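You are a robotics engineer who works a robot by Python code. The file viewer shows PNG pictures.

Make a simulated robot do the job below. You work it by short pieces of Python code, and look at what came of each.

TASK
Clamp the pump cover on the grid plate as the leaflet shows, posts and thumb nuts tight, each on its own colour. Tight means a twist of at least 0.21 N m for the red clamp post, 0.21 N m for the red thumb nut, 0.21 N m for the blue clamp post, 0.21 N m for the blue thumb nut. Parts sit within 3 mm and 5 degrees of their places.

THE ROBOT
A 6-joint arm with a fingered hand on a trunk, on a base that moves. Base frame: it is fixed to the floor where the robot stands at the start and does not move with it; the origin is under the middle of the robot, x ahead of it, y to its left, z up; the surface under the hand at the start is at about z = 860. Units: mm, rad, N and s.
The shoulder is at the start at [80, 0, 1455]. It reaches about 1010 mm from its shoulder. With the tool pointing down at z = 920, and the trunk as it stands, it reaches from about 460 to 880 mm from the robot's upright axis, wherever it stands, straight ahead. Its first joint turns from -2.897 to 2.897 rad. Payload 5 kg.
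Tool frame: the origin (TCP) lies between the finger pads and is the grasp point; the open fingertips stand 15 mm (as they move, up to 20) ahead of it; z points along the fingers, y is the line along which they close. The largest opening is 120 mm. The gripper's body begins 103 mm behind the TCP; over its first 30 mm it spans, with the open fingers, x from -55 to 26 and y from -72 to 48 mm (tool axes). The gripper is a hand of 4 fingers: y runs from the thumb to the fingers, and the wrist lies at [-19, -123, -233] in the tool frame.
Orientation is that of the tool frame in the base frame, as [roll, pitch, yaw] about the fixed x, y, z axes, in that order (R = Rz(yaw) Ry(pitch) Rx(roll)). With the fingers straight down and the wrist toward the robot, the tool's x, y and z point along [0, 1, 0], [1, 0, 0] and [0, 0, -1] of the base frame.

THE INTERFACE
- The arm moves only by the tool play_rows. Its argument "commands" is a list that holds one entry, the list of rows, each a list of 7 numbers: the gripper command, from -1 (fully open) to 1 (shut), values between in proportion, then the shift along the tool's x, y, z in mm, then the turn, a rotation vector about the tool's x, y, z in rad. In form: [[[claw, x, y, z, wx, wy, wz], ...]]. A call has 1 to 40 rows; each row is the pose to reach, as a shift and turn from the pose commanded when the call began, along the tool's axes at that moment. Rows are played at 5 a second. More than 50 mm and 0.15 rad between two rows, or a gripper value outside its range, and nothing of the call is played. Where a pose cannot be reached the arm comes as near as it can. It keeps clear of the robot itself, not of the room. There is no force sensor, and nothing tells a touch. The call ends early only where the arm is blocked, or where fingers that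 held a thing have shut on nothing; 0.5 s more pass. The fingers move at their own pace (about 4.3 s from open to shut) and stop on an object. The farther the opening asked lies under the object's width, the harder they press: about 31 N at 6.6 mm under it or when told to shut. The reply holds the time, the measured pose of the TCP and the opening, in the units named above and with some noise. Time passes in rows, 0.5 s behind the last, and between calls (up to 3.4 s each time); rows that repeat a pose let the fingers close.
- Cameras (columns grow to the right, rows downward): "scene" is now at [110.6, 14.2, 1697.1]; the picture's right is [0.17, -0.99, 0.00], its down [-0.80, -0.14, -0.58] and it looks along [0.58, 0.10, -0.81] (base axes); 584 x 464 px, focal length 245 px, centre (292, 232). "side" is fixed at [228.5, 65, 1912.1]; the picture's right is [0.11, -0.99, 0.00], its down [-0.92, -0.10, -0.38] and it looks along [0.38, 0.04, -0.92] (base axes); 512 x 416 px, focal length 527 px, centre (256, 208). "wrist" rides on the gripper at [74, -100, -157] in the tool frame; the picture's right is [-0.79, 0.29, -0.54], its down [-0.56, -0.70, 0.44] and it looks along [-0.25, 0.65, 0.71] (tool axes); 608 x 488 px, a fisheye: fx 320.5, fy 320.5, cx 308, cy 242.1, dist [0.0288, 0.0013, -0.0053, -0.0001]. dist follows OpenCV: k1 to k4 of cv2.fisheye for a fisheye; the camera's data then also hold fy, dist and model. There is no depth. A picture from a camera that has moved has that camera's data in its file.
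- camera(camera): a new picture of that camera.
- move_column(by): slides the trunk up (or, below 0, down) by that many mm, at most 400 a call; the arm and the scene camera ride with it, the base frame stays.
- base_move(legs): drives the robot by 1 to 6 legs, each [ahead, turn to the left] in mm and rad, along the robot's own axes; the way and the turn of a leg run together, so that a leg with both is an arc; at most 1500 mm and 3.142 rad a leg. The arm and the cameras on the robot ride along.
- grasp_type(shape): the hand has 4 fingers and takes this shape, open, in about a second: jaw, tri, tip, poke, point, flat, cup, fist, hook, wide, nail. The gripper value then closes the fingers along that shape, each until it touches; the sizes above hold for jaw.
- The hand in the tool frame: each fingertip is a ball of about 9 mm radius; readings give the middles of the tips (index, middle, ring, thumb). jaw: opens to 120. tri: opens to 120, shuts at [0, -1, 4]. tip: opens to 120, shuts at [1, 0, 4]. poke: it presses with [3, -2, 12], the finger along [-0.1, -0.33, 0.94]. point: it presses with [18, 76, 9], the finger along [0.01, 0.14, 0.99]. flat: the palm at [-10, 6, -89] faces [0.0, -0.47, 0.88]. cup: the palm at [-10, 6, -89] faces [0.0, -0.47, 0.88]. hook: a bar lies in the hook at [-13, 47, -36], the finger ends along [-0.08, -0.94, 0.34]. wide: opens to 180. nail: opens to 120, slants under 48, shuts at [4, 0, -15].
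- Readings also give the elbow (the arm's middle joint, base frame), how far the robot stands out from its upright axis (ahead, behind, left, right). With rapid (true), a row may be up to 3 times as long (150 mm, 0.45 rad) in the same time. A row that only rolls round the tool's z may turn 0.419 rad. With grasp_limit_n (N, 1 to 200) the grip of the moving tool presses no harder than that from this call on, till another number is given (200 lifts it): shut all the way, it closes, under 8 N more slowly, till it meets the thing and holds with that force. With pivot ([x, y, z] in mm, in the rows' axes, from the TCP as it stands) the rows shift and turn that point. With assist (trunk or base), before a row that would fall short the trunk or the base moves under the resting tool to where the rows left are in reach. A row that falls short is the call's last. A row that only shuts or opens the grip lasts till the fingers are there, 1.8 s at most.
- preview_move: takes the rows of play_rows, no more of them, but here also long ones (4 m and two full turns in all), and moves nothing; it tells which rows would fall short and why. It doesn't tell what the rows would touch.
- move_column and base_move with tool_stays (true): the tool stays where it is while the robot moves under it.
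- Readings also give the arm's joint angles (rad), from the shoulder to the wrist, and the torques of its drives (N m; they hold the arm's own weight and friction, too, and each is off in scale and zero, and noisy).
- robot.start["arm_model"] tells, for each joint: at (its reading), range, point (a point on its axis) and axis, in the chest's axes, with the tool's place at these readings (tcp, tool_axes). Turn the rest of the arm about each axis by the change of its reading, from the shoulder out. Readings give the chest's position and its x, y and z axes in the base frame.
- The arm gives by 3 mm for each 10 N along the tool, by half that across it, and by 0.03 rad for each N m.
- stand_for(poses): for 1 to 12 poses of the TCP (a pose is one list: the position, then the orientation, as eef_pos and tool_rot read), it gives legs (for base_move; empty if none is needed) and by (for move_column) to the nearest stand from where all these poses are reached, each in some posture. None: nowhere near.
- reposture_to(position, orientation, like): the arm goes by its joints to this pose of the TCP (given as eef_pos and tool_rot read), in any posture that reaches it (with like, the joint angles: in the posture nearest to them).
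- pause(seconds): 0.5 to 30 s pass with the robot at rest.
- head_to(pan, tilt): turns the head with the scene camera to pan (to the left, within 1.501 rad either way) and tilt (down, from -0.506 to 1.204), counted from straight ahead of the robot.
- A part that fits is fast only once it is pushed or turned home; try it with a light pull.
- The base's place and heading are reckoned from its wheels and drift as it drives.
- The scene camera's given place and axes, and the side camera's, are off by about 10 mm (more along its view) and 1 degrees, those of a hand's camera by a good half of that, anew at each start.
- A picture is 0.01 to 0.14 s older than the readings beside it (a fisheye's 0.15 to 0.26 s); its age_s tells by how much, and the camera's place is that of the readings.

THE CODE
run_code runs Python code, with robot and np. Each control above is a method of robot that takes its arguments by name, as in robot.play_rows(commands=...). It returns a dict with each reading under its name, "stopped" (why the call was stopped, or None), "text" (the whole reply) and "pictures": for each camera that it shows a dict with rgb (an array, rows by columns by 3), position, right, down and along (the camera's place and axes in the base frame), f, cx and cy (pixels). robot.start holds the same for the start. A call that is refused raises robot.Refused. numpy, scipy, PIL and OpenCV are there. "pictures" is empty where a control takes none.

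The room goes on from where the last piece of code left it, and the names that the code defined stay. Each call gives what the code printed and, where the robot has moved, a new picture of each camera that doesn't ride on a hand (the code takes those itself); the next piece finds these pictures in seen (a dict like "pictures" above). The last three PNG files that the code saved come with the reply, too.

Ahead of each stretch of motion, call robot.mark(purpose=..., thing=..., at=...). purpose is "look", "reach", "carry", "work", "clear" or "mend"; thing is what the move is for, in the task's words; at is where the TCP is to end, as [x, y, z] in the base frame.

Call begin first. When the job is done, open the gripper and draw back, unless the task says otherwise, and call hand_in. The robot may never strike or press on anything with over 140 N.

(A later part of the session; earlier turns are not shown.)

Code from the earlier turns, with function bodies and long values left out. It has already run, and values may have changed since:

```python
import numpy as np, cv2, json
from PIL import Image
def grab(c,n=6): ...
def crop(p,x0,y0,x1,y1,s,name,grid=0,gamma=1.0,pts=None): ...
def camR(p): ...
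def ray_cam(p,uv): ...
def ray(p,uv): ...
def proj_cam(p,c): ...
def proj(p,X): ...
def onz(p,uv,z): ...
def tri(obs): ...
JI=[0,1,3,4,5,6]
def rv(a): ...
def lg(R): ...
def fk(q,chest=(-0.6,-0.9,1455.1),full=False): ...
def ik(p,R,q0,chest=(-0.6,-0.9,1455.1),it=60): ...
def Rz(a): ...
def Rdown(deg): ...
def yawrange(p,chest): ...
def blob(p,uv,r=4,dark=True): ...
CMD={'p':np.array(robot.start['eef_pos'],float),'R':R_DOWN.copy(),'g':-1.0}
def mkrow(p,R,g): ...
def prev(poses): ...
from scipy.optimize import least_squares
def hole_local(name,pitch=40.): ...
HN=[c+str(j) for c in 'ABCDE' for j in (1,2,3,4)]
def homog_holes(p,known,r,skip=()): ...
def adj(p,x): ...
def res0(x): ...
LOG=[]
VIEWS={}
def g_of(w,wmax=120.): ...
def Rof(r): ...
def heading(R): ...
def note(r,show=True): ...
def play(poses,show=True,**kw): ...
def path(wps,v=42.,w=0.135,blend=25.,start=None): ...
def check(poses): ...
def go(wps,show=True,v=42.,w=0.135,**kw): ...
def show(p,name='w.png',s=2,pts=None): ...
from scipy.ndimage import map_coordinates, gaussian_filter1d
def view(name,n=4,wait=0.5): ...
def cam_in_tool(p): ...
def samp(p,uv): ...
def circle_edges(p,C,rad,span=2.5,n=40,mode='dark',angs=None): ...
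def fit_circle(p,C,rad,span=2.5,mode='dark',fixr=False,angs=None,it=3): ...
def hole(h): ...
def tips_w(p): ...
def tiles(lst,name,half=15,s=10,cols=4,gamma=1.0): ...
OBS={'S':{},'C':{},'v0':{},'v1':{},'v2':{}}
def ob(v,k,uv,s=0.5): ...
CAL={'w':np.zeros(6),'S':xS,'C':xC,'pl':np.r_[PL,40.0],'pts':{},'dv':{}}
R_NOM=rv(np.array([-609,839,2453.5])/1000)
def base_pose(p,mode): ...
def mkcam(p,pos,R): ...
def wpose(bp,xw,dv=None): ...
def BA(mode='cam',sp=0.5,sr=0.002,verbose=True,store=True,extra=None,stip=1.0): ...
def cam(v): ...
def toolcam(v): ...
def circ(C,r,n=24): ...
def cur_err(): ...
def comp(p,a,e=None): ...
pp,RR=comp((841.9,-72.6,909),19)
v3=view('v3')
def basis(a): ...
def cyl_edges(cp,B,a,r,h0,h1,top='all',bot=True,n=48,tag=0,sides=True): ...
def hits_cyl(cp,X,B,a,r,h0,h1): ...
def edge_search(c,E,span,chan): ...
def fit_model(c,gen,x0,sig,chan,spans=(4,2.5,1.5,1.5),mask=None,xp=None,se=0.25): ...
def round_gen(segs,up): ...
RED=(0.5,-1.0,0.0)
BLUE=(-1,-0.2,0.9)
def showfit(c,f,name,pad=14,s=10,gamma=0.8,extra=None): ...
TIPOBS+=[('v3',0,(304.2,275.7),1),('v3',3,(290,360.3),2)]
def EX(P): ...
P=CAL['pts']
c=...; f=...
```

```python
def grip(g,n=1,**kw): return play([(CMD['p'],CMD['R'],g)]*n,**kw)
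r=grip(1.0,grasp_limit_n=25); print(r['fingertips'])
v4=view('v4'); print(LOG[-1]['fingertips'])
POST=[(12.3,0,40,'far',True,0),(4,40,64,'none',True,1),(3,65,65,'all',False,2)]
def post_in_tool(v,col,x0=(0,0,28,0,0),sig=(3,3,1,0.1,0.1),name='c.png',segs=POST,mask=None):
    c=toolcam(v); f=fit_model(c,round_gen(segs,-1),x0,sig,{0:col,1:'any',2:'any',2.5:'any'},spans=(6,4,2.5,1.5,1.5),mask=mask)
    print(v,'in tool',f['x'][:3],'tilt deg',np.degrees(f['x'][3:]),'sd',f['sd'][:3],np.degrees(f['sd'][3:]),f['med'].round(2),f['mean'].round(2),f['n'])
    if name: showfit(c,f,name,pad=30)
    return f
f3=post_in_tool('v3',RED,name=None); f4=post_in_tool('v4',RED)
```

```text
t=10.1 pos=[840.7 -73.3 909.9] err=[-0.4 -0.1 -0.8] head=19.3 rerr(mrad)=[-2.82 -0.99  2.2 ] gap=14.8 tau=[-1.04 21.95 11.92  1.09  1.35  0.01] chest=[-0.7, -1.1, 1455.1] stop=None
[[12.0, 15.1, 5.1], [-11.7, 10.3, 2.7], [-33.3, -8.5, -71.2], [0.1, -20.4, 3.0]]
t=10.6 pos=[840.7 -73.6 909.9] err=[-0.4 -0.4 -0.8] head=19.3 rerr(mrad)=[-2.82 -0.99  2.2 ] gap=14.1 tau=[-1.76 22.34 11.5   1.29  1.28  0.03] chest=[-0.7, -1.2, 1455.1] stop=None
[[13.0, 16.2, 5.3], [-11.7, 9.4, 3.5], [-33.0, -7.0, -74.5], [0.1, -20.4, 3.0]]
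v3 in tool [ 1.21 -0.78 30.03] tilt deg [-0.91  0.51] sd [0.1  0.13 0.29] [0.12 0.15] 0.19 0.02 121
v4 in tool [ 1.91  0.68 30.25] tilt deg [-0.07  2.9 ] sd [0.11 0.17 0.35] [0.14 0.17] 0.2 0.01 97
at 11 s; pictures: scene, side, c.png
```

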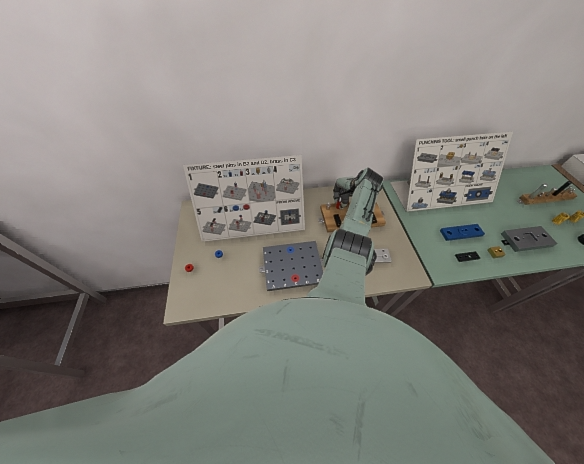

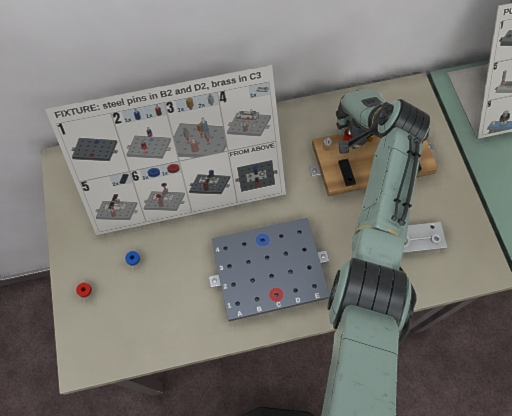

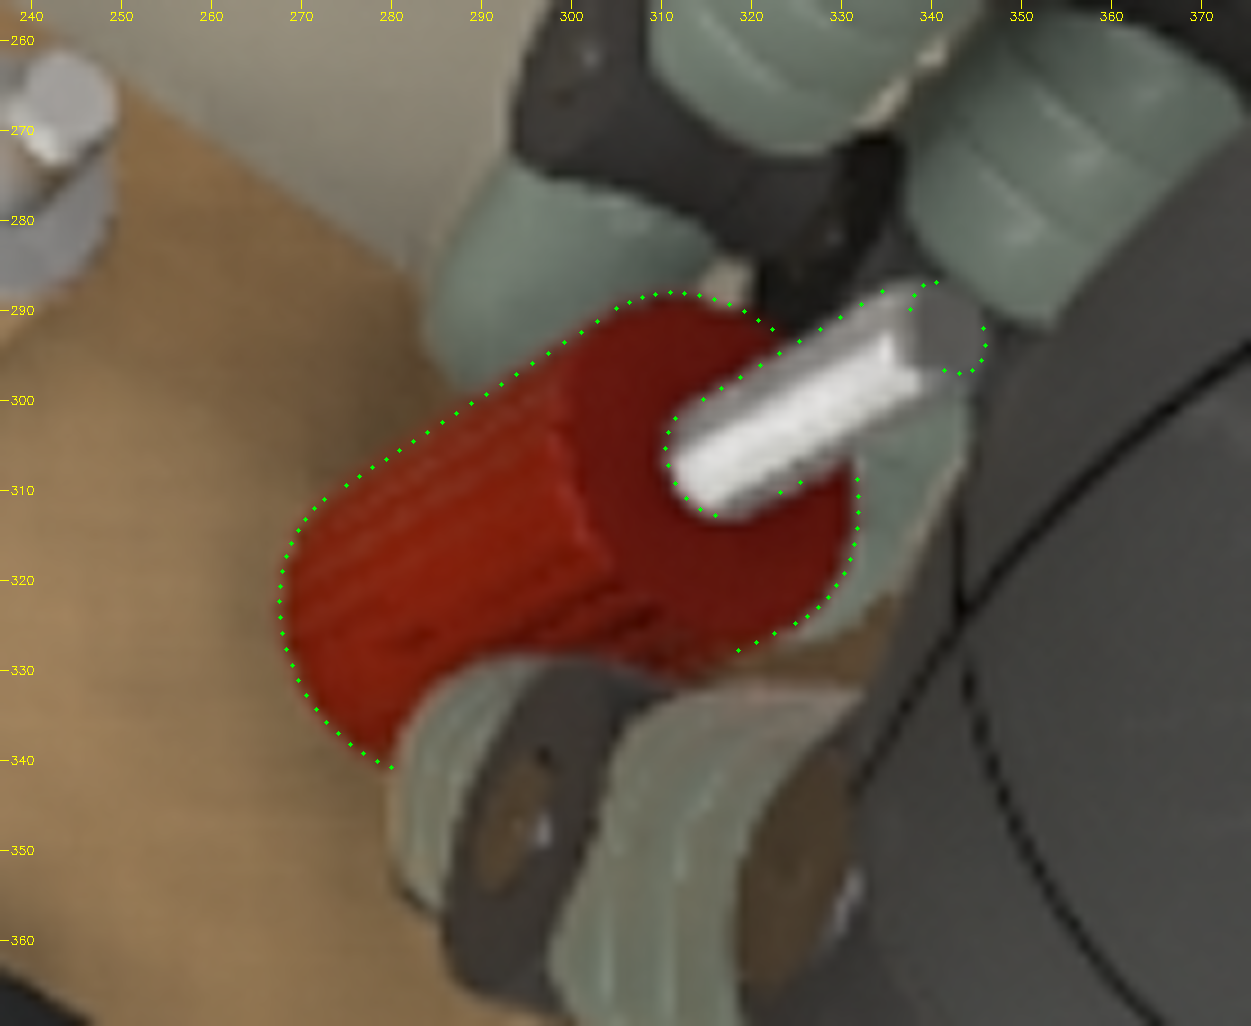

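```python
c=toolcam('v4')
for uv in [(295.5,288),(330,313),(295,343)]: print(onz(c,uv,4))
crop(v4,250,230,400,400,7,'c.png',10,0.7,pts=proj(c,np.array(v4['r']['fingertips'])))
S=grab('side',6); C=grab('scene',6)
tiles([(S,(355,125),[]),(C,(342,200),[])],'a.png',half=30,s=10,cols=2,gamma=0.7)
print(LOG[-2]['text'])
```

```text
[13.54 15.24  4.  ]
[-16.47  13.27   4.  ]
[  0.56 -18.99   4.  ]
t: 10.1
eef_pos: [840.7, -73.3, 909.9]
tool_rot: [3.137, 0.007, 1.907]
finger_gap: 14.8
shape: tri
fingertips: [[12.0, 15.1, 5.1], [-11.7, 10.3, 2.7], [-33.3, -8.5, -71.2], [0.1, -20.4, 3.0]]
joint angles: [0.199, 0.836, 0.0, 0.651, 0.386, -0.942, -0.679]
joint torques: [-1.04, 21.95, 0.97, 11.92, 1.09, 1.35, 0.01]
elbow: [402.1, -65.2, 1212.2]
joints allow a turn about the tool's z of: [1.222, -0.175]
trunk travel left (down, up): [-734.0, 106.0]
robot x, y, heading: [3.5, -1.6, -0.001]
stands out: [906.0, 296.0, 338.0, 338.0]
chest position: [-0.7, -1.1, 1455.1]
chest axes: [[1.0, 0.0, 0.0], [0.0, 1.0, 0.0001], [0.0, -0.0001, 1.0]]
head pan, tilt: [0.173, 0.946]
at 11 s; pictures: c.png, a.png
```

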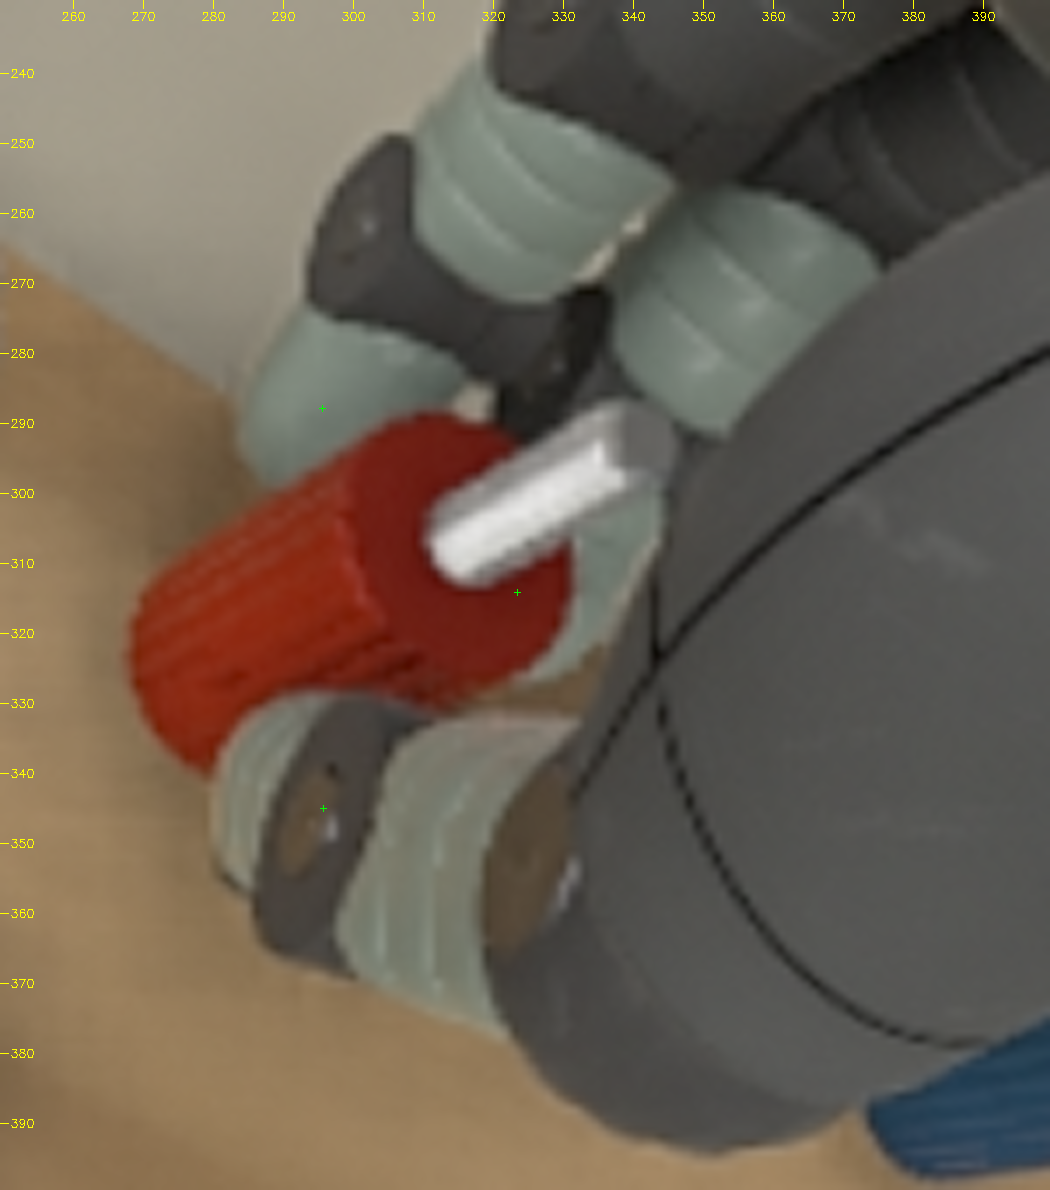

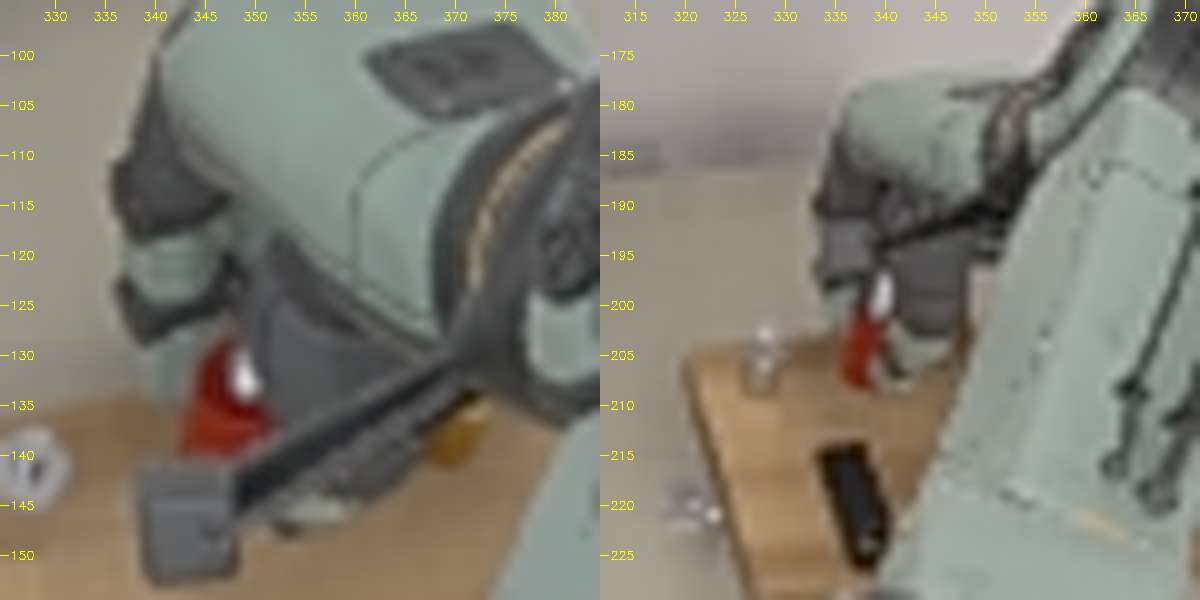

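```python
C1=hole('C1'); print(C1)
robot.mark(purpose='carry',thing='red clamp post',at=[float(C1[0]),float(C1[1]),908])
p0=CMD['p'].copy()
r=go([(p0+[0,0,16],None,None,8),(p0+[-5,2,50],None,None,25),(p0+[-60,20,75],25,None),((C1[0]+30,C1[1]-10,970),82,None),((C1[0],C1[1],942),88,None,25)])
v5=view('v5'); print(LOG[-1]['fingertips'])
f5=post_in_tool('v5',RED,f4['x'])
c=cam('v5'); show(v5,pts=proj(c,np.array([hole(h) for h in HN])))
```

```text
[478.84  59.74 874.99]
t=14.2 pos=[479.3  58.9 941.9] err=[ 0.46 -0.84 -0.1 ] head=88.2 rerr(mrad)=[-1.76 -4.94  3.31] gap=12.3 tau=[-1.34 10.16  9.99  1.63  0.48 -0.02] chest=[-0.7, -0.9, 1455.1] stop=None
t=14.7 pos=[479.5  58.9 941.9] err=[ 0.66 -0.84 -0.1 ] head=88.1 rerr(mrad)=[-0.7  -2.98  1.31] gap=12.3 tau=[-0.47  9.98 10.32  1.54  0.48 -0.03] chest=[-0.6, -1.0, 1455.1] stop=None
[[12.3, 16.2, 5.3], [-11.0, 8.2, 3.3], [-33.1, -4.6, -77.7], [1.2, -18.4, 2.7]]
v5 in tool [ 3.39  0.59 30.06] tilt deg [-1.74  3.29] sd [0.12 0.19 0.35] [0.14 0.16] 0.28 -0.01 105
at 15 s; pictures: scene, side, c.png, w.png
```

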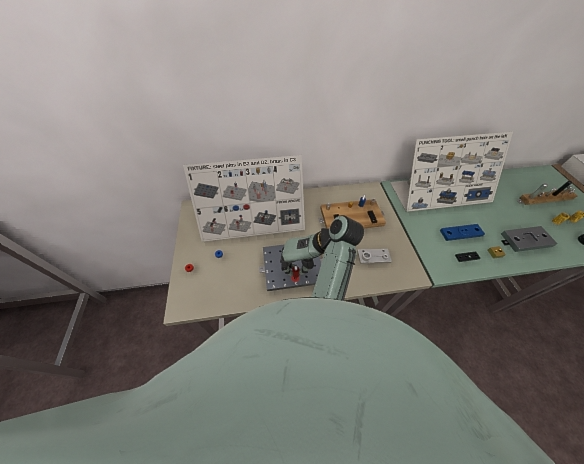

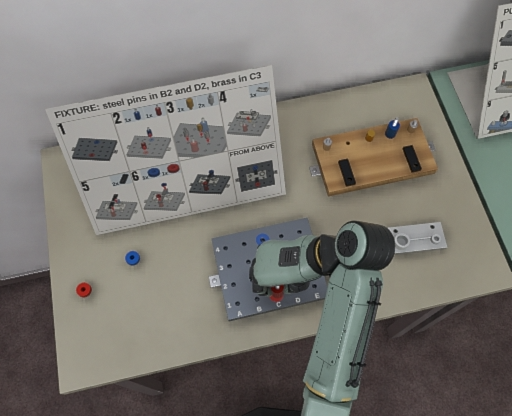

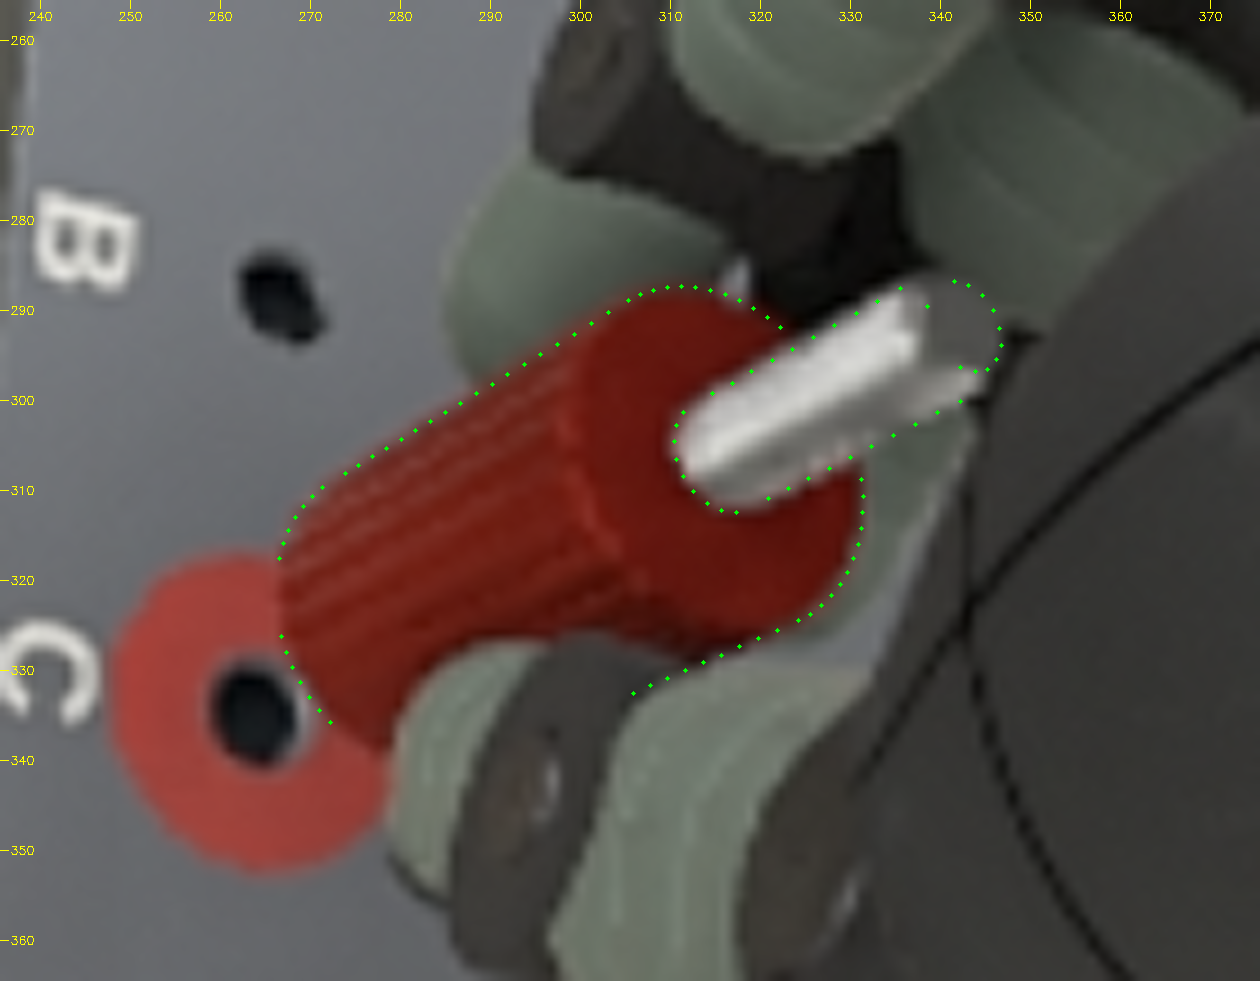

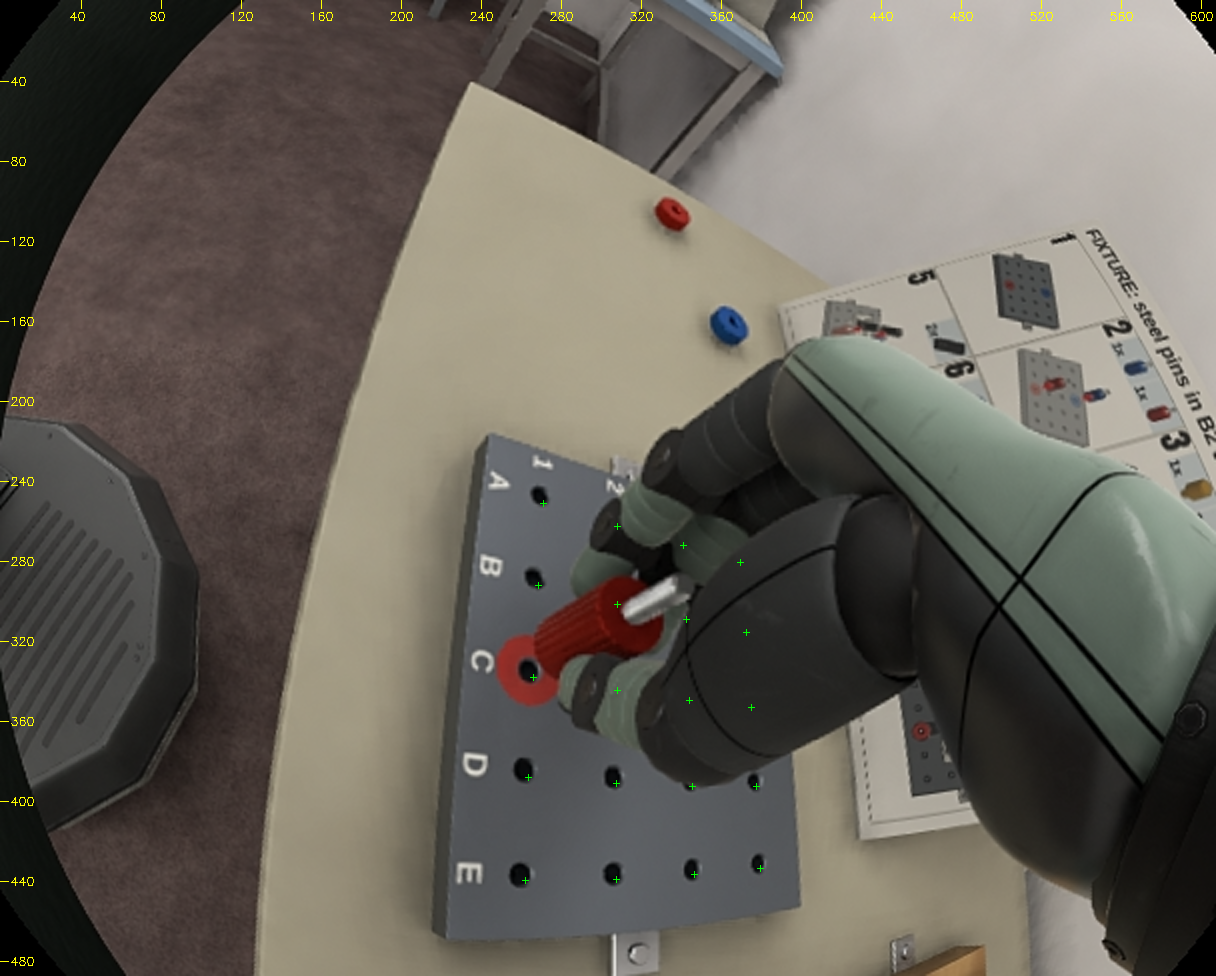

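```python
c=cam('v5')
def ring_fit(c,C,col,r=15,mask=None,spans=(6,3,2,1.5)):
    return fit_model(c,round_gen([(r,0,0,'all',False,0)],1),np.r_[C,0,0],[8,8,1e-3,1e-5,1e-5],{0:col,0.5:col},spans=spans,mask=mask)
for r_ in (14,14.5,15):
    f=ring_fit(c,hole('C1'),RED,r_,mask=lambda uv:(uv[:,0]<265)|((uv[:,1]>342)&(uv[:,0]<277))); print(r_,f['x'][:3],f['med'].round(2),f['mean'].round(2),f['n'])
    for h,col in (('C1',RED),('C4',BLUE)):
        f=ring_fit(cam('v1'),hole(h),col,r_); print('  v1',h,f['x'][:3]-hole(h),f['med'].round(2),f['mean'].round(2))
crop(v5,205,365,410,488,7,'a.png',10,0.8)
crop(v5,225,95,400,265,7,'b.png',10,0.8)
S=grab('side',6); C=grab('scene',6)
tiles([(S,(278,290),[]),(C,(296,272),[])],'c.png',half=20,s=15,cols=2,gamma=0.7)
```

```text
14 [475.98  61.73 874.99] 0.46 -0.46 44
  v1 C1 [ 0.18 -0.14  0.  ] 0.44 -0.44
  v1 C4 [0.42 0.07 0.  ] 0.38 -0.38
14.5 [476.37  62.15 874.99] 0.09 -0.03 45
  v1 C1 [-0.09 -0.24 -0.  ] 0.07 0.06
  v1 C4 [ 0.53  0.05 -0.  ] 0.09 0.06
15 [476.85  62.59 874.99] 0.27 0.21 45
  v1 C1 [-0.5  -0.44 -0.  ] 0.51 0.51
  v1 C4 [ 0.63  0.02 -0.  ] 0.51 0.51
at 15 s; pictures: a.png, b.png, c.png
```

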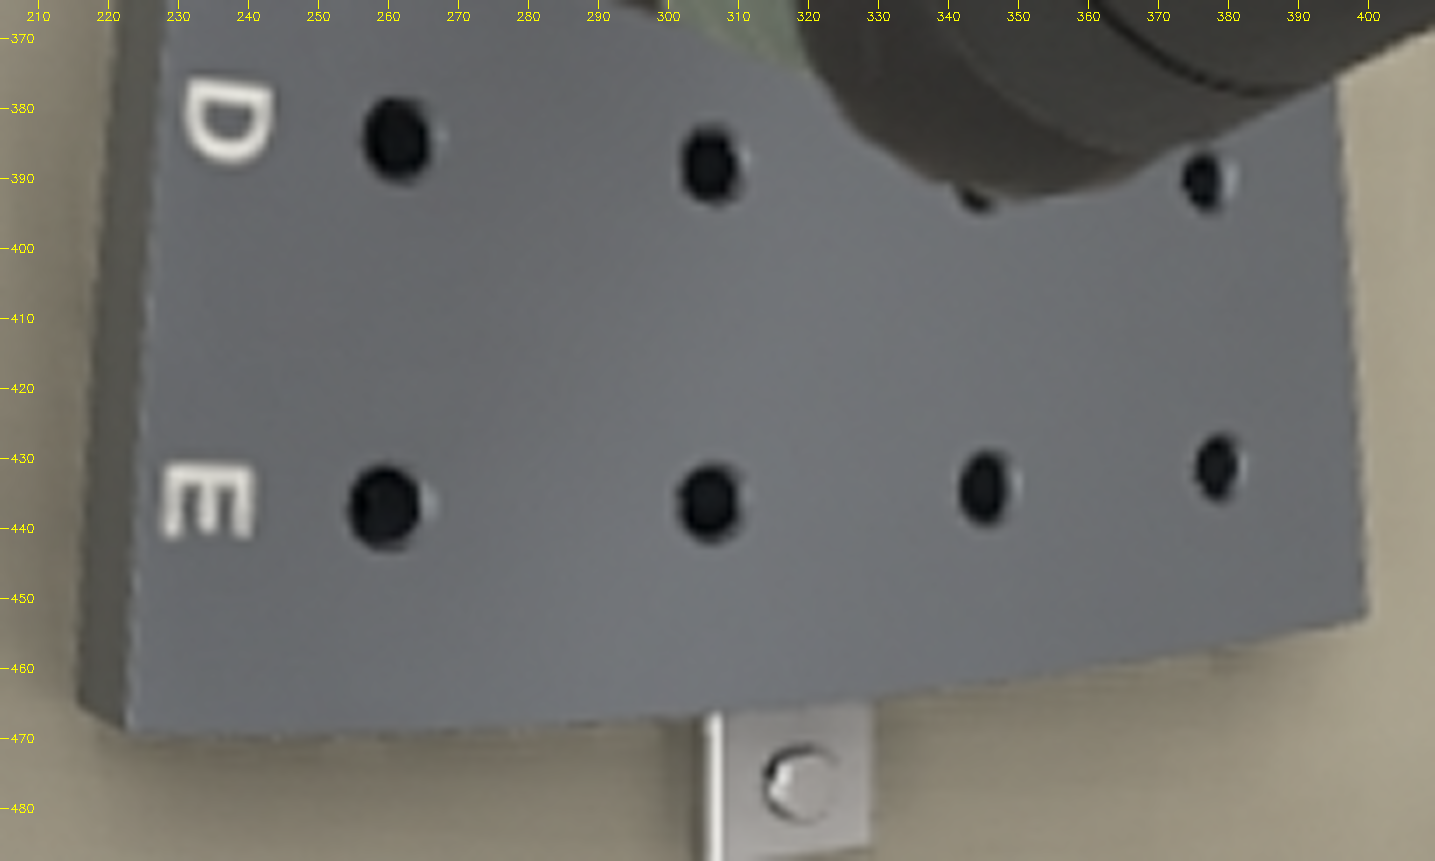

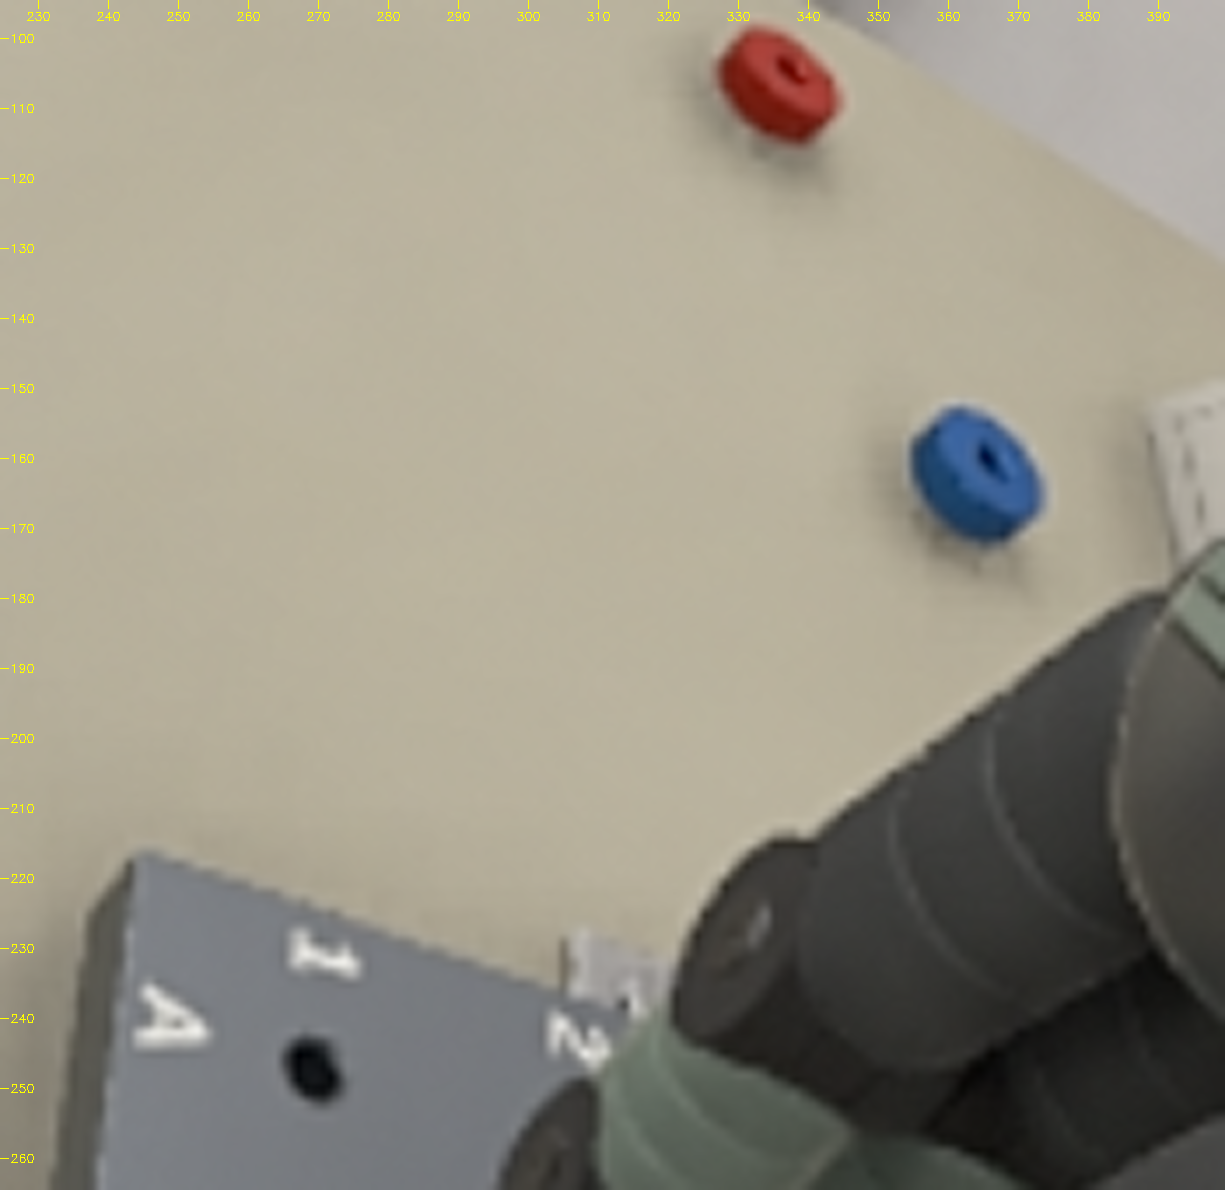

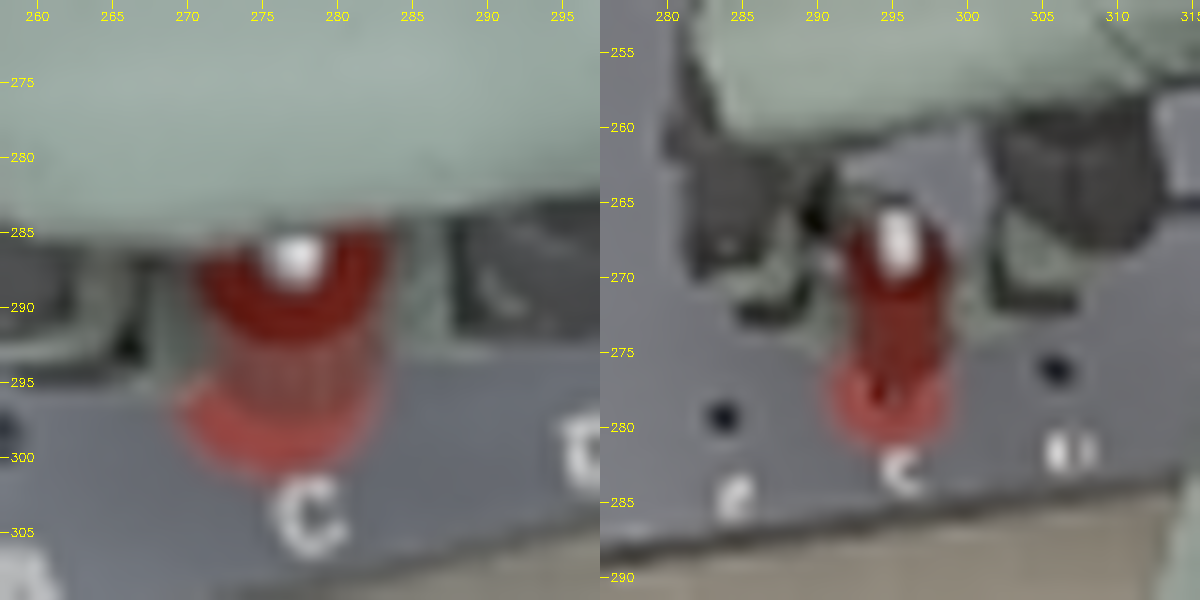

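```python
def plate_obs(v,names,d0=(0,0,0),verbose=True):
    c=cam(v); out={}
    for h in names:
        X=hole(h)+np.array(d0,float)-[0,0,0.8]; uv=proj(c,X)[0]; rp=5.6*320/np.linalg.norm(X-c['position'])
        b=blob(c,uv,rp+2.5)
        if b is None: continue
        f=fit_circle(c,onz(c,b,X[2]),4.4,2.0)
        if f and f['n']>30 and f['rms']<0.35 and 3.8<f['r']<5.3:
            ob(v,h,proj(c,f['C']+[0,0,0.8])[0],0.3); out[h]=(f['C']-hole(h))[:2].round(2).tolist()+[round(float(f['r']),2)]
    if verbose: print(out)
    return out
plate_obs('v5',['A1','B1','C1','D1','E1','D2','E2','E3','E4','D4'],(-2.4,2.4,0))
plate_obs('v1',HN)
f=ring_fit(cam('v5'),hole('C1'),RED,14.5,mask=lambda uv:(uv[:,0]<265)|((uv[:,1]>342)&(uv[:,0]<277))); print('ring',f['x'][:3]-hole('C1'))
ob('v5','plFR',(400,452.7));ob('v5','bnut',(366.2,160.2));ob('v5','rnut',(337.6,104.4))
ob('v5','plNL',(244.2,215.6));ob('v1','plNL',(18.8,440.5),1)
ob('v5','plNR',(222.3,469));ob('S','plNR',(329.4,296.2))
ob('v5','bolt2',(319.3,476.7));ob('v1','bolt2',(247.3,435));ob('S','bolt2',(322.7,255.8))
def EX(P): return [(P['rackNLb'][2]-860)/4]+list((P['rackNLb'][:2]-P['rackNL'][:2])/0.2)
BA('eef',verbose=False,extra=EX); D=BA('cam',extra=EX); P=CAL['pts']
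for v in VIEWS: t,R=cam_in_tool(VIEWS[v]); print(v,t,lg(R_NOM.T@R)*1000)
```

```text
{'A1': [-3.01, 3.24, 4.34], 'C1': [-2.6, 1.9, 4.34], 'D1': [-2.75, 2.06, 4.38], 'E1': [-2.51, 1.41, 4.41], 'D2': [-2.22, 1.9, 4.29], 'E2': [-2.04, 1.82, 4.37], 'E3': [-1.93, 1.87, 4.25], 'E4': [-1.48, 2.06, 4.18], 'D4': [-1.91, 2.2, 3.87]}
{'A1': [-0.14, -0.0, 5.05], 'A2': [0.06, 0.02, 5.03], 'A3': [0.1, -0.03, 4.98], 'A4': [0.15, 0.12, 4.82], 'B1': [-0.02, -0.17, 4.99], 'B2': [0.22, -0.07, 5.1], 'B3': [0.16, -0.04, 5.04], 'B4': [0.06, 0.17, 4.81], 'C1': [-0.04, -0.15, 4.79], 'C2': [0.07, -0.01, 4.94], 'C3': [-0.07, 0.09, 4.91], 'C4': [0.27, -0.03, 4.73], 'D1': [-0.25, -0.11, 4.74], 'D2': [-0.01, -0.2, 4.71], 'D3': [-0.07, 0.22, 4.74], 'D4': [-0.0, 0.04, 4.63], 'E2': [0.07, -0.17, 4.52], 'E3': [-0.06, -0.29, 4.53], 'E4': [0.29, -0.11, 4.35]}
ring [-2.46  2.42  0.  ]
eef cost 29.1 w [ 1.44 -8.15 -1.74] [-9.71 -6.02 -3.58] sd [0.5  0.56 0.84] [2.01 2.02 2.07] plate [535.3   79.2  876.83] 18.49 39.96 sd [0.61 0.48 0.88]
cam cost 35.4 w [ 1.38 -8.7  -3.77] [-12.46  -5.6   -5.74] sd [0.52 0.58 0.88] [2.05 2.08 2.15] plate [532.98  78.54 877.93] 18.6 40.02 sd [0.72 0.5  0.92]
   v0 [ 0.16 -0.    0.  ] [-0.47 -0.76  0.08] rms 0.19
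   v1 [-0.7 -0.4  0.7] [-0.84  1.68  0.97] rms 0.2
   v2 [-0.05  0.06  0.02] [0.28 0.56 0.71] rms 0.15
   v3 [-0.22  0.43 -0.18] [ 0.3  -0.12 -0.93] rms 0.18
   v5 [ 1.04 -0.09 -0.54] [ 0.35  0.14 -1.23] rms 0.15
   tips [-0.16 -0.81  0.7  -1.29  1.48 -0.95  0.29 -0.05  0.18  0.95  0.57 -0.12 -1.22 -0.09 -0.26 -0.23 -0.43 -2.31 -1.09 -0.04  0.54 -0.32]
   cvh1 [ 640.69 -182.22  870.46] [1.02 1.39 2.03]
   cvh2 [ 657.47 -261.05  870.47] [1.1  1.63 2.03]
   rackNL [711.58 -35.82 883.05] [0.66 0.47 1.37]
   rackNR [ 792.79 -274.13  883.04] [1.2  1.36 1.38]
   rackNLb [711.64 -35.78 861.39] [0.69 0.5  1.44]
   sh1 [742.29 -78.21 893.7 ] [0.67 0.58 1.89]
   sh2 [ 790.49 -221.    893.7 ] [1.06 1.45 1.89]
   bnut [526.02 366.25 873.4 ] [1.17 0.91 1.36]
   rnut [449.4  452.88 873.39] [1.33 1.07 1.36]
   rackFL [840.47   7.73 883.05] [1.03 0.55 1.38]
   bolt [772.6   -2.57 861.77] [0.78 0.48 1.68]
   plFR [650.15   7.29 877.92] [0.72 0.5  0.92]
   rpost.tip [837.49 -72.   949.89] [1.31 0.61 1.73]
   rpost.top [837.48 -72.04 925.23] [1.32 0.62 2.03]
   pin1.top [821.84 -25.08 908.59] [1.05 0.45 1.71]
   pin2.top [ 885.59 -215.14  908.61] [1.35 1.35 1.7 ]
   s1FR [792.82 -72.08 894.36] [1.45 0.86 3.8 ]
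   bpost.tip [ 868.28 -166.57  951.32] [1.7  1.5  1.74]
   plNR [482.15 -48.41 879.74] [2.96 0.86 7.93]
   bolt2 [570.25 -32.41 867.27] [0.88 0.6  1.47]
   plNL [416.27 147.79 879.77] [0.92 1.2  1.67]
v0 [  72.62 -100.22 -157.76] [ 0.58 -1.18  0.61]
v1 [  73.06  -99.18 -157.31] [-0.65 -1.7  -1.25]
v2 [  72.66 -100.5  -157.95] [0.32 3.07 0.93]
v3 [  71.69  -99.36 -159.06] [-0.77 -1.04 -3.29]
v4 [  71.78  -99.33 -159.06] [-1.24 -0.92 -3.44]
v5 [  76.23  -99.43 -158.07] [ 0.04 -2.98 -2.14]
at 15 s; pictures: none, as the robot has not moved
```

```python
D=BA('eef',verbose=False,extra=EX,sp=0.7); P=CAL['pts']
def fit_multi(cs,gen,x0,sig,chan,spans=(4,2.5,1.5,1.5),xp=None):
    """cs: list of (cam,mask,se)"""
    x=np.array(x0,float); xp=x.copy() if xp is None else np.array(xp,float); sig=np.array(sig,float)
    for sp in spans:
        dat=[]; x1=x.copy()
        for c,mask,se in cs:
            E,mv=gen(x,c['position']); far=c.get('model')!='fisheye'
            uv,N,rs,st=edge_search(c,E,min(sp,1.5) if far else sp,{**chan,1:None,2:None,2.5:None} if far else chan); ok=~np.isnan(rs)
            if mask is not None: ok&=mask(uv)
            dat.append([c,mv,np.array([e[0] for e in E])[ok],(uv+N*np.nan_to_num(rs)[:,None])[ok],N[ok],se,np.ones(ok.sum())])
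        er=lambda d,y:((proj(d[0],d[1](d[2],x1,y))-d[3])*d[4]).sum(1)
        for k in range(4):
            s=least_squares(lambda y:np.concatenate([d[6]*er(d,y)/d[5] for d in dat]+[(y-xp)/sig]),x,x_scale=sig); x=s.x
            for d in dat: d[6]=1/np.sqrt(1+(er(d,x)/(0.35 if sp<2 else 0.7))**2)
    sd=np.sqrt(np.diag(np.linalg.inv(s.jac.T@s.jac)))
    return [dict(x=x,sd=sd,med=np.median(np.abs(er(d,x))),mean=np.median(er(d,x)),n=len(d[2]),uv=proj(d[0],d[1](d[2],x1,x))) for d in dat]
def chn(col): return {0:col,1:'any',2:'any',2.5:'any'}
print(P['rackNL'],P['rpost.tip'])
for r_,h,hs in [(12.2,40,25),(12.2,39.5,25.5),(12.2,39,26),(12.2,40,26),(12.2,41,25),(12.1,40,25),(12.3,40,25)]:
    sg=[(r_,0,h,'far',True,0),(4,h,h+hs-1,'none',True,1),(3,h+hs,h+hs,'all',False,2)]
    F=fit_multi([(cam('v2'),None,0.25),(cam('v3'),None,0.25),(cam('S'),None,0.4)],round_gen(sg,1),[840.6,-72.8,882,0,0],[5,5,3,0.1,0.1],chn(RED))
    G=fit_multi([(cam('v3'),None,0.25)],round_gen(sg,1),[840.6,-72.8,882,0,0],[5,5,0.1,0.1,0.1],chn(RED))
    print(r_,h,hs,F[0]['x'][:3],np.degrees(F[0]['x'][3:]),[(f['med'].round(2).item(),f['mean'].round(2).item()) for f in F],G[0]['x'][:3],np.degrees(G[0]['x'][3:]))
def tool_pose(v):
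    """tool pose in the fitted world"""
    c=cam(v); t=toolcam(v); R=camR(c)@camR(t).T; return c['position']-R@t['position'],R
tp,tR=tool_pose('v5'); print('tool',tp,tp-v5['r']['eef_pos'],lg(tR@Rof(v5['r']).T)*1000)
x0=np.r_[tp+tR@f5['x'][:3],(tR@np.r_[f5['x'][3:],-1])[:2]]
cS=adj(S,CAL['S']); cC=adj(C,CAL['C'])
thumbmask=lambda uv:~((uv[:,0]>277)&(uv[:,0]<313)&(uv[:,1]>324))
for cs in ([(cam('v5'),thumbmask,0.25)],[(cam('v5'),thumbmask,0.25),(cS,lambda uv:(uv[:,1]>286.5)&(uv[:,1]<294),0.3),(cC,lambda uv:(uv[:,1]<273),0.3)]):
    F=fit_multi(cs,round_gen(POST,1),x0,[5,5,0.5,0.1,0.1],chn('any')); print(F[0]['x'][:3],np.degrees(F[0]['x'][3:]),F[0]['sd'],[(f['med'].round(2).item(),f['n']) for f in F])
print(hole('C1'))
showfit(cam('v5'),F[0],'c.png'); showfit(cS,F[1],'a.png',s=16)
```

```text
eef cost 27.9 w [ 1.43 -8.11 -1.86] [-9.67 -5.93 -4.  ] sd [0.53 0.59 0.95] [2.18 2.16 2.23] plate [535.19  79.08 876.81] 18.51 39.97 sd [0.73 0.57 0.98]
[713.09 -35.03 882.62] [839.12 -71.6  947.17]
12.2 40 25 [839.76 -71.91 881.17] [ 0.42 -0.19] [(0.15, 0.01), (0.21, -0.0), (0.29, 0.29)] [839.37 -71.7  881.96] [ 0.04 -0.21]
12.2 39.5 25.5 [839.52 -71.84 881.78] [ 0.37 -0.16] [(0.13, 0.03), (0.18, -0.03), (0.27, 0.26)] [839.36 -71.71 882.01] [ 0.35 -0.27]
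12.2 39 26 [839.31 -71.76 882.37] [ 0.3  -0.15] [(0.12, 0.03), (0.19, -0.07), (0.25, 0.24)] [839.36 -71.69 882.08] [ 0.56 -0.41]
12.2 40 26 [839.78 -71.92 881.36] [-0.24  0.03] [(0.13, -0.0), (0.17, -0.01), (0.28, 0.26)] [839.46 -71.74 882.  ] [-0.63  0.07]
12.2 41 25 [840.19 -72.05 880.33] [-0.28  0.03] [(0.19, -0.0), (0.26, 0.06), (0.3, 0.29)] [839.47 -71.73 881.93] [-0.9  0.1]
12.1 40 25 [839.35 -71.77 881.81] [ 0.45 -0.21] [(0.18, 0.01), (0.23, -0.01), (0.25, 0.24)] [839.23 -71.63 882.01] [ 0.28 -0.31]
12.3 40 25 [840.2  -72.07 880.48] [ 0.45 -0.19] [(0.15, 0.03), (0.19, 0.04), (0.33, 0.33)] [839.54 -71.78 881.89] [-0.11 -0.14]
tool [478.88  58.71 941.28] [-0.62 -0.19 -0.62] [-0.6  -0.49  0.11]
[475.71  59.62 910.95] [1.79 3.53] [0.1  0.15 0.3  0.   0.  ] [(0.24, 106)]
[475.21  58.84 912.68] [1.19 2.92] [0.08 0.1  0.2  0.   0.  ] [(0.22, 107), (0.52, 33), (0.42, 29)]
[478.29  60.03 876.81]
at 15 s; pictures: c.png, a.png
```

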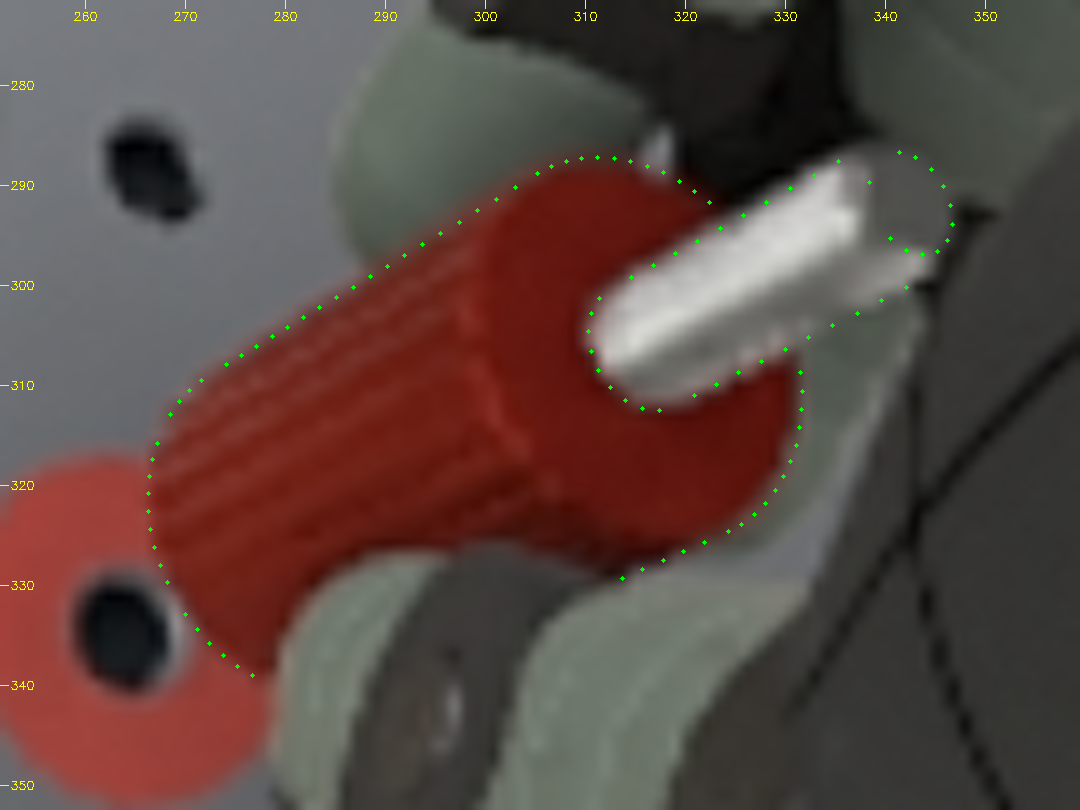

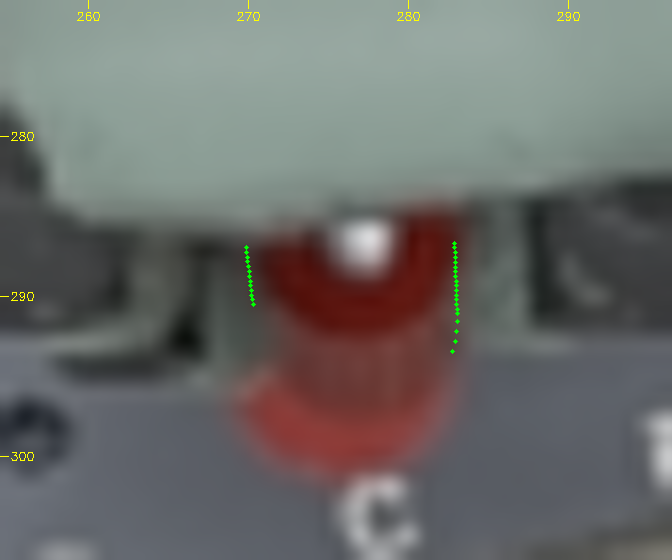

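```python
POST=[(12.15,0,39.5,'far',True,0),(4,39.5,64.5,'none',True,1),(3,65.5,65.5,'all',False,2)]
x0[2]=913.3
F=fit_multi([(cam('v5'),thumbmask,0.3),(cS,lambda uv:(uv[:,1]>286.5)&(uv[:,1]<291),0.3),(cC,lambda uv:(uv[:,1]<273),0.3)],round_gen(POST,1),x0,[5,5,0.3,0.1,0.1],chn('any')); xw=F[0]['x']; print(xw[:3],np.degrees(xw[3:]),[(f['med'].round(2).item(),f['n']) for f in F])
F=fit_multi([(cam('v5'),thumbmask,0.3)],round_gen(POST,1),x0,[5,5,0.1,0.1,0.1],chn('any')); print(F[0]['x'][:3],np.degrees(F[0]['x'][3:]))
def unit(a): a=np.array(a,float); return a/np.linalg.norm(a)
def move_part(B,a,Bt,yaw=0.,ref=None):
    """commanded pose that takes the part's point B with axis a to Bt, upright, turned by yaw deg"""
    p,R=ref or (CMD['p'],CMD['R'])
    D=Rz(np.radians(yaw))@rv(np.cross(unit(a),[0,0,1])); return np.array(Bt,float)+D@(p-B),D@R
def wrench(r,r0,at=None):
    q=np.array(r['joint angles']); p,R,J,_,_=fk(q,r['chest position'],True); J=J.copy(); J[:3]/=1000
    dt=(np.array(r['joint torques'])-np.array(r0['joint torques']))[JI]
    sg=np.array([0.45,0.45,0.25,0.07,0.07,0.04]); pr=np.array([10,10,20,0.2,0.2,0.4])
    A=np.vstack([-J.T/sg[:,None],np.diag(1/pr)]); return np.linalg.lstsq(A,np.r_[dt/sg,np.zeros(6)],rcond=None)[0]
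C1=hole('C1')
pp,RR=move_part(xw[:3],np.r_[xw[3:],1],C1+[0,0,16])
r=go([(pp,RR,None,10)])
v6=view('v6'); print(LOG[-1]['fingertips']); REF=LOG[-1]
plate_obs('v6',['A1','D1','E1','E2','E3','E4'])
D=BA('eef',verbose=False,extra=EX,sp=0.7); print(CAL['dv']['v6'])
F=fit_multi([(cam('v6'),thumbmask,0.3)],round_gen(POST,1),np.r_[C1+[0,0,16],0,0],[5,5,0.15,0.1,0.1],chn('any')); print(F[0]['x'][:3]-hole('C1'),np.degrees(F[0]['x'][3:]))
showfit(cam('v6'),F[0],'c.png',extra=proj(cam('v6'),circ(hole('C1'),14.5,40)))
S=grab('side',6); C=grab('scene',6); cS=adj(S,CAL['S']); cC=adj(C,CAL['C'])
ax=np.array([hole('C1')+[0,0,z] for z in (0,16,55.5,81.5)])
tiles([(S,(278,290),proj(cS,np.vstack([ax,circ(ax[2],12.15,12)]))),(C,(296,272),proj(cC,ax))],'a.png',half=15,s=20,cols=2,gamma=0.7)
```

```text
[474.75  58.47 913.9 ] [0.69 2.09] [(0.21, 101), (0.23, 26), (0.25, 32)]
[474.91  58.71 913.33] [0.94 2.47]
t=15.9 pos=[481.7  58.9 921.3] err=[-0.34 -1.37  0.31] head=88.3 rerr(mrad)=[-4.15  0.84  5.47] gap=13.0 tau=[-0.54  9.06 10.38  1.55  0.51 -0.09] chest=[-0.4, -0.9, 1455.1] stop=None
t=16.4 pos=[481.5  59.1 920.9] err=[-0.54 -1.17 -0.09] head=88.2 rerr(mrad)=[2.88 1.61 3.54] gap=13.0 tau=[-0.27 10.3  10.46  1.67  0.43 -0.05] chest=[-0.5, -1.0, 1455.1] stop=None
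[[12.3, 16.2, 5.3], [-11.2, 9.0, 3.7], [-33.1, -4.6, -77.7], [-0.2, -18.6, 3.1]]
{'D1': [-0.65, 0.64, 4.16], 'E1': [-0.72, 0.72, 4.29], 'E4': [-1.06, 0.79, 4.1]}
eef cost 28.5 w [ 1.44 -8.24 -2.24] [-10.12  -6.02  -4.11] sd [0.5  0.58 0.87] [2.13 2.03 2.13] plate [534.8   79.15 877.02] 18.52 39.97 sd [0.63 0.51 0.92]
[ 0.33 -0.36  0.19 -0.   -0.   -0.  ]
[ 1.14 -0.04 15.88] [0.39 0.53]
at 16 s; pictures: scene, side, c.png, a.png
```

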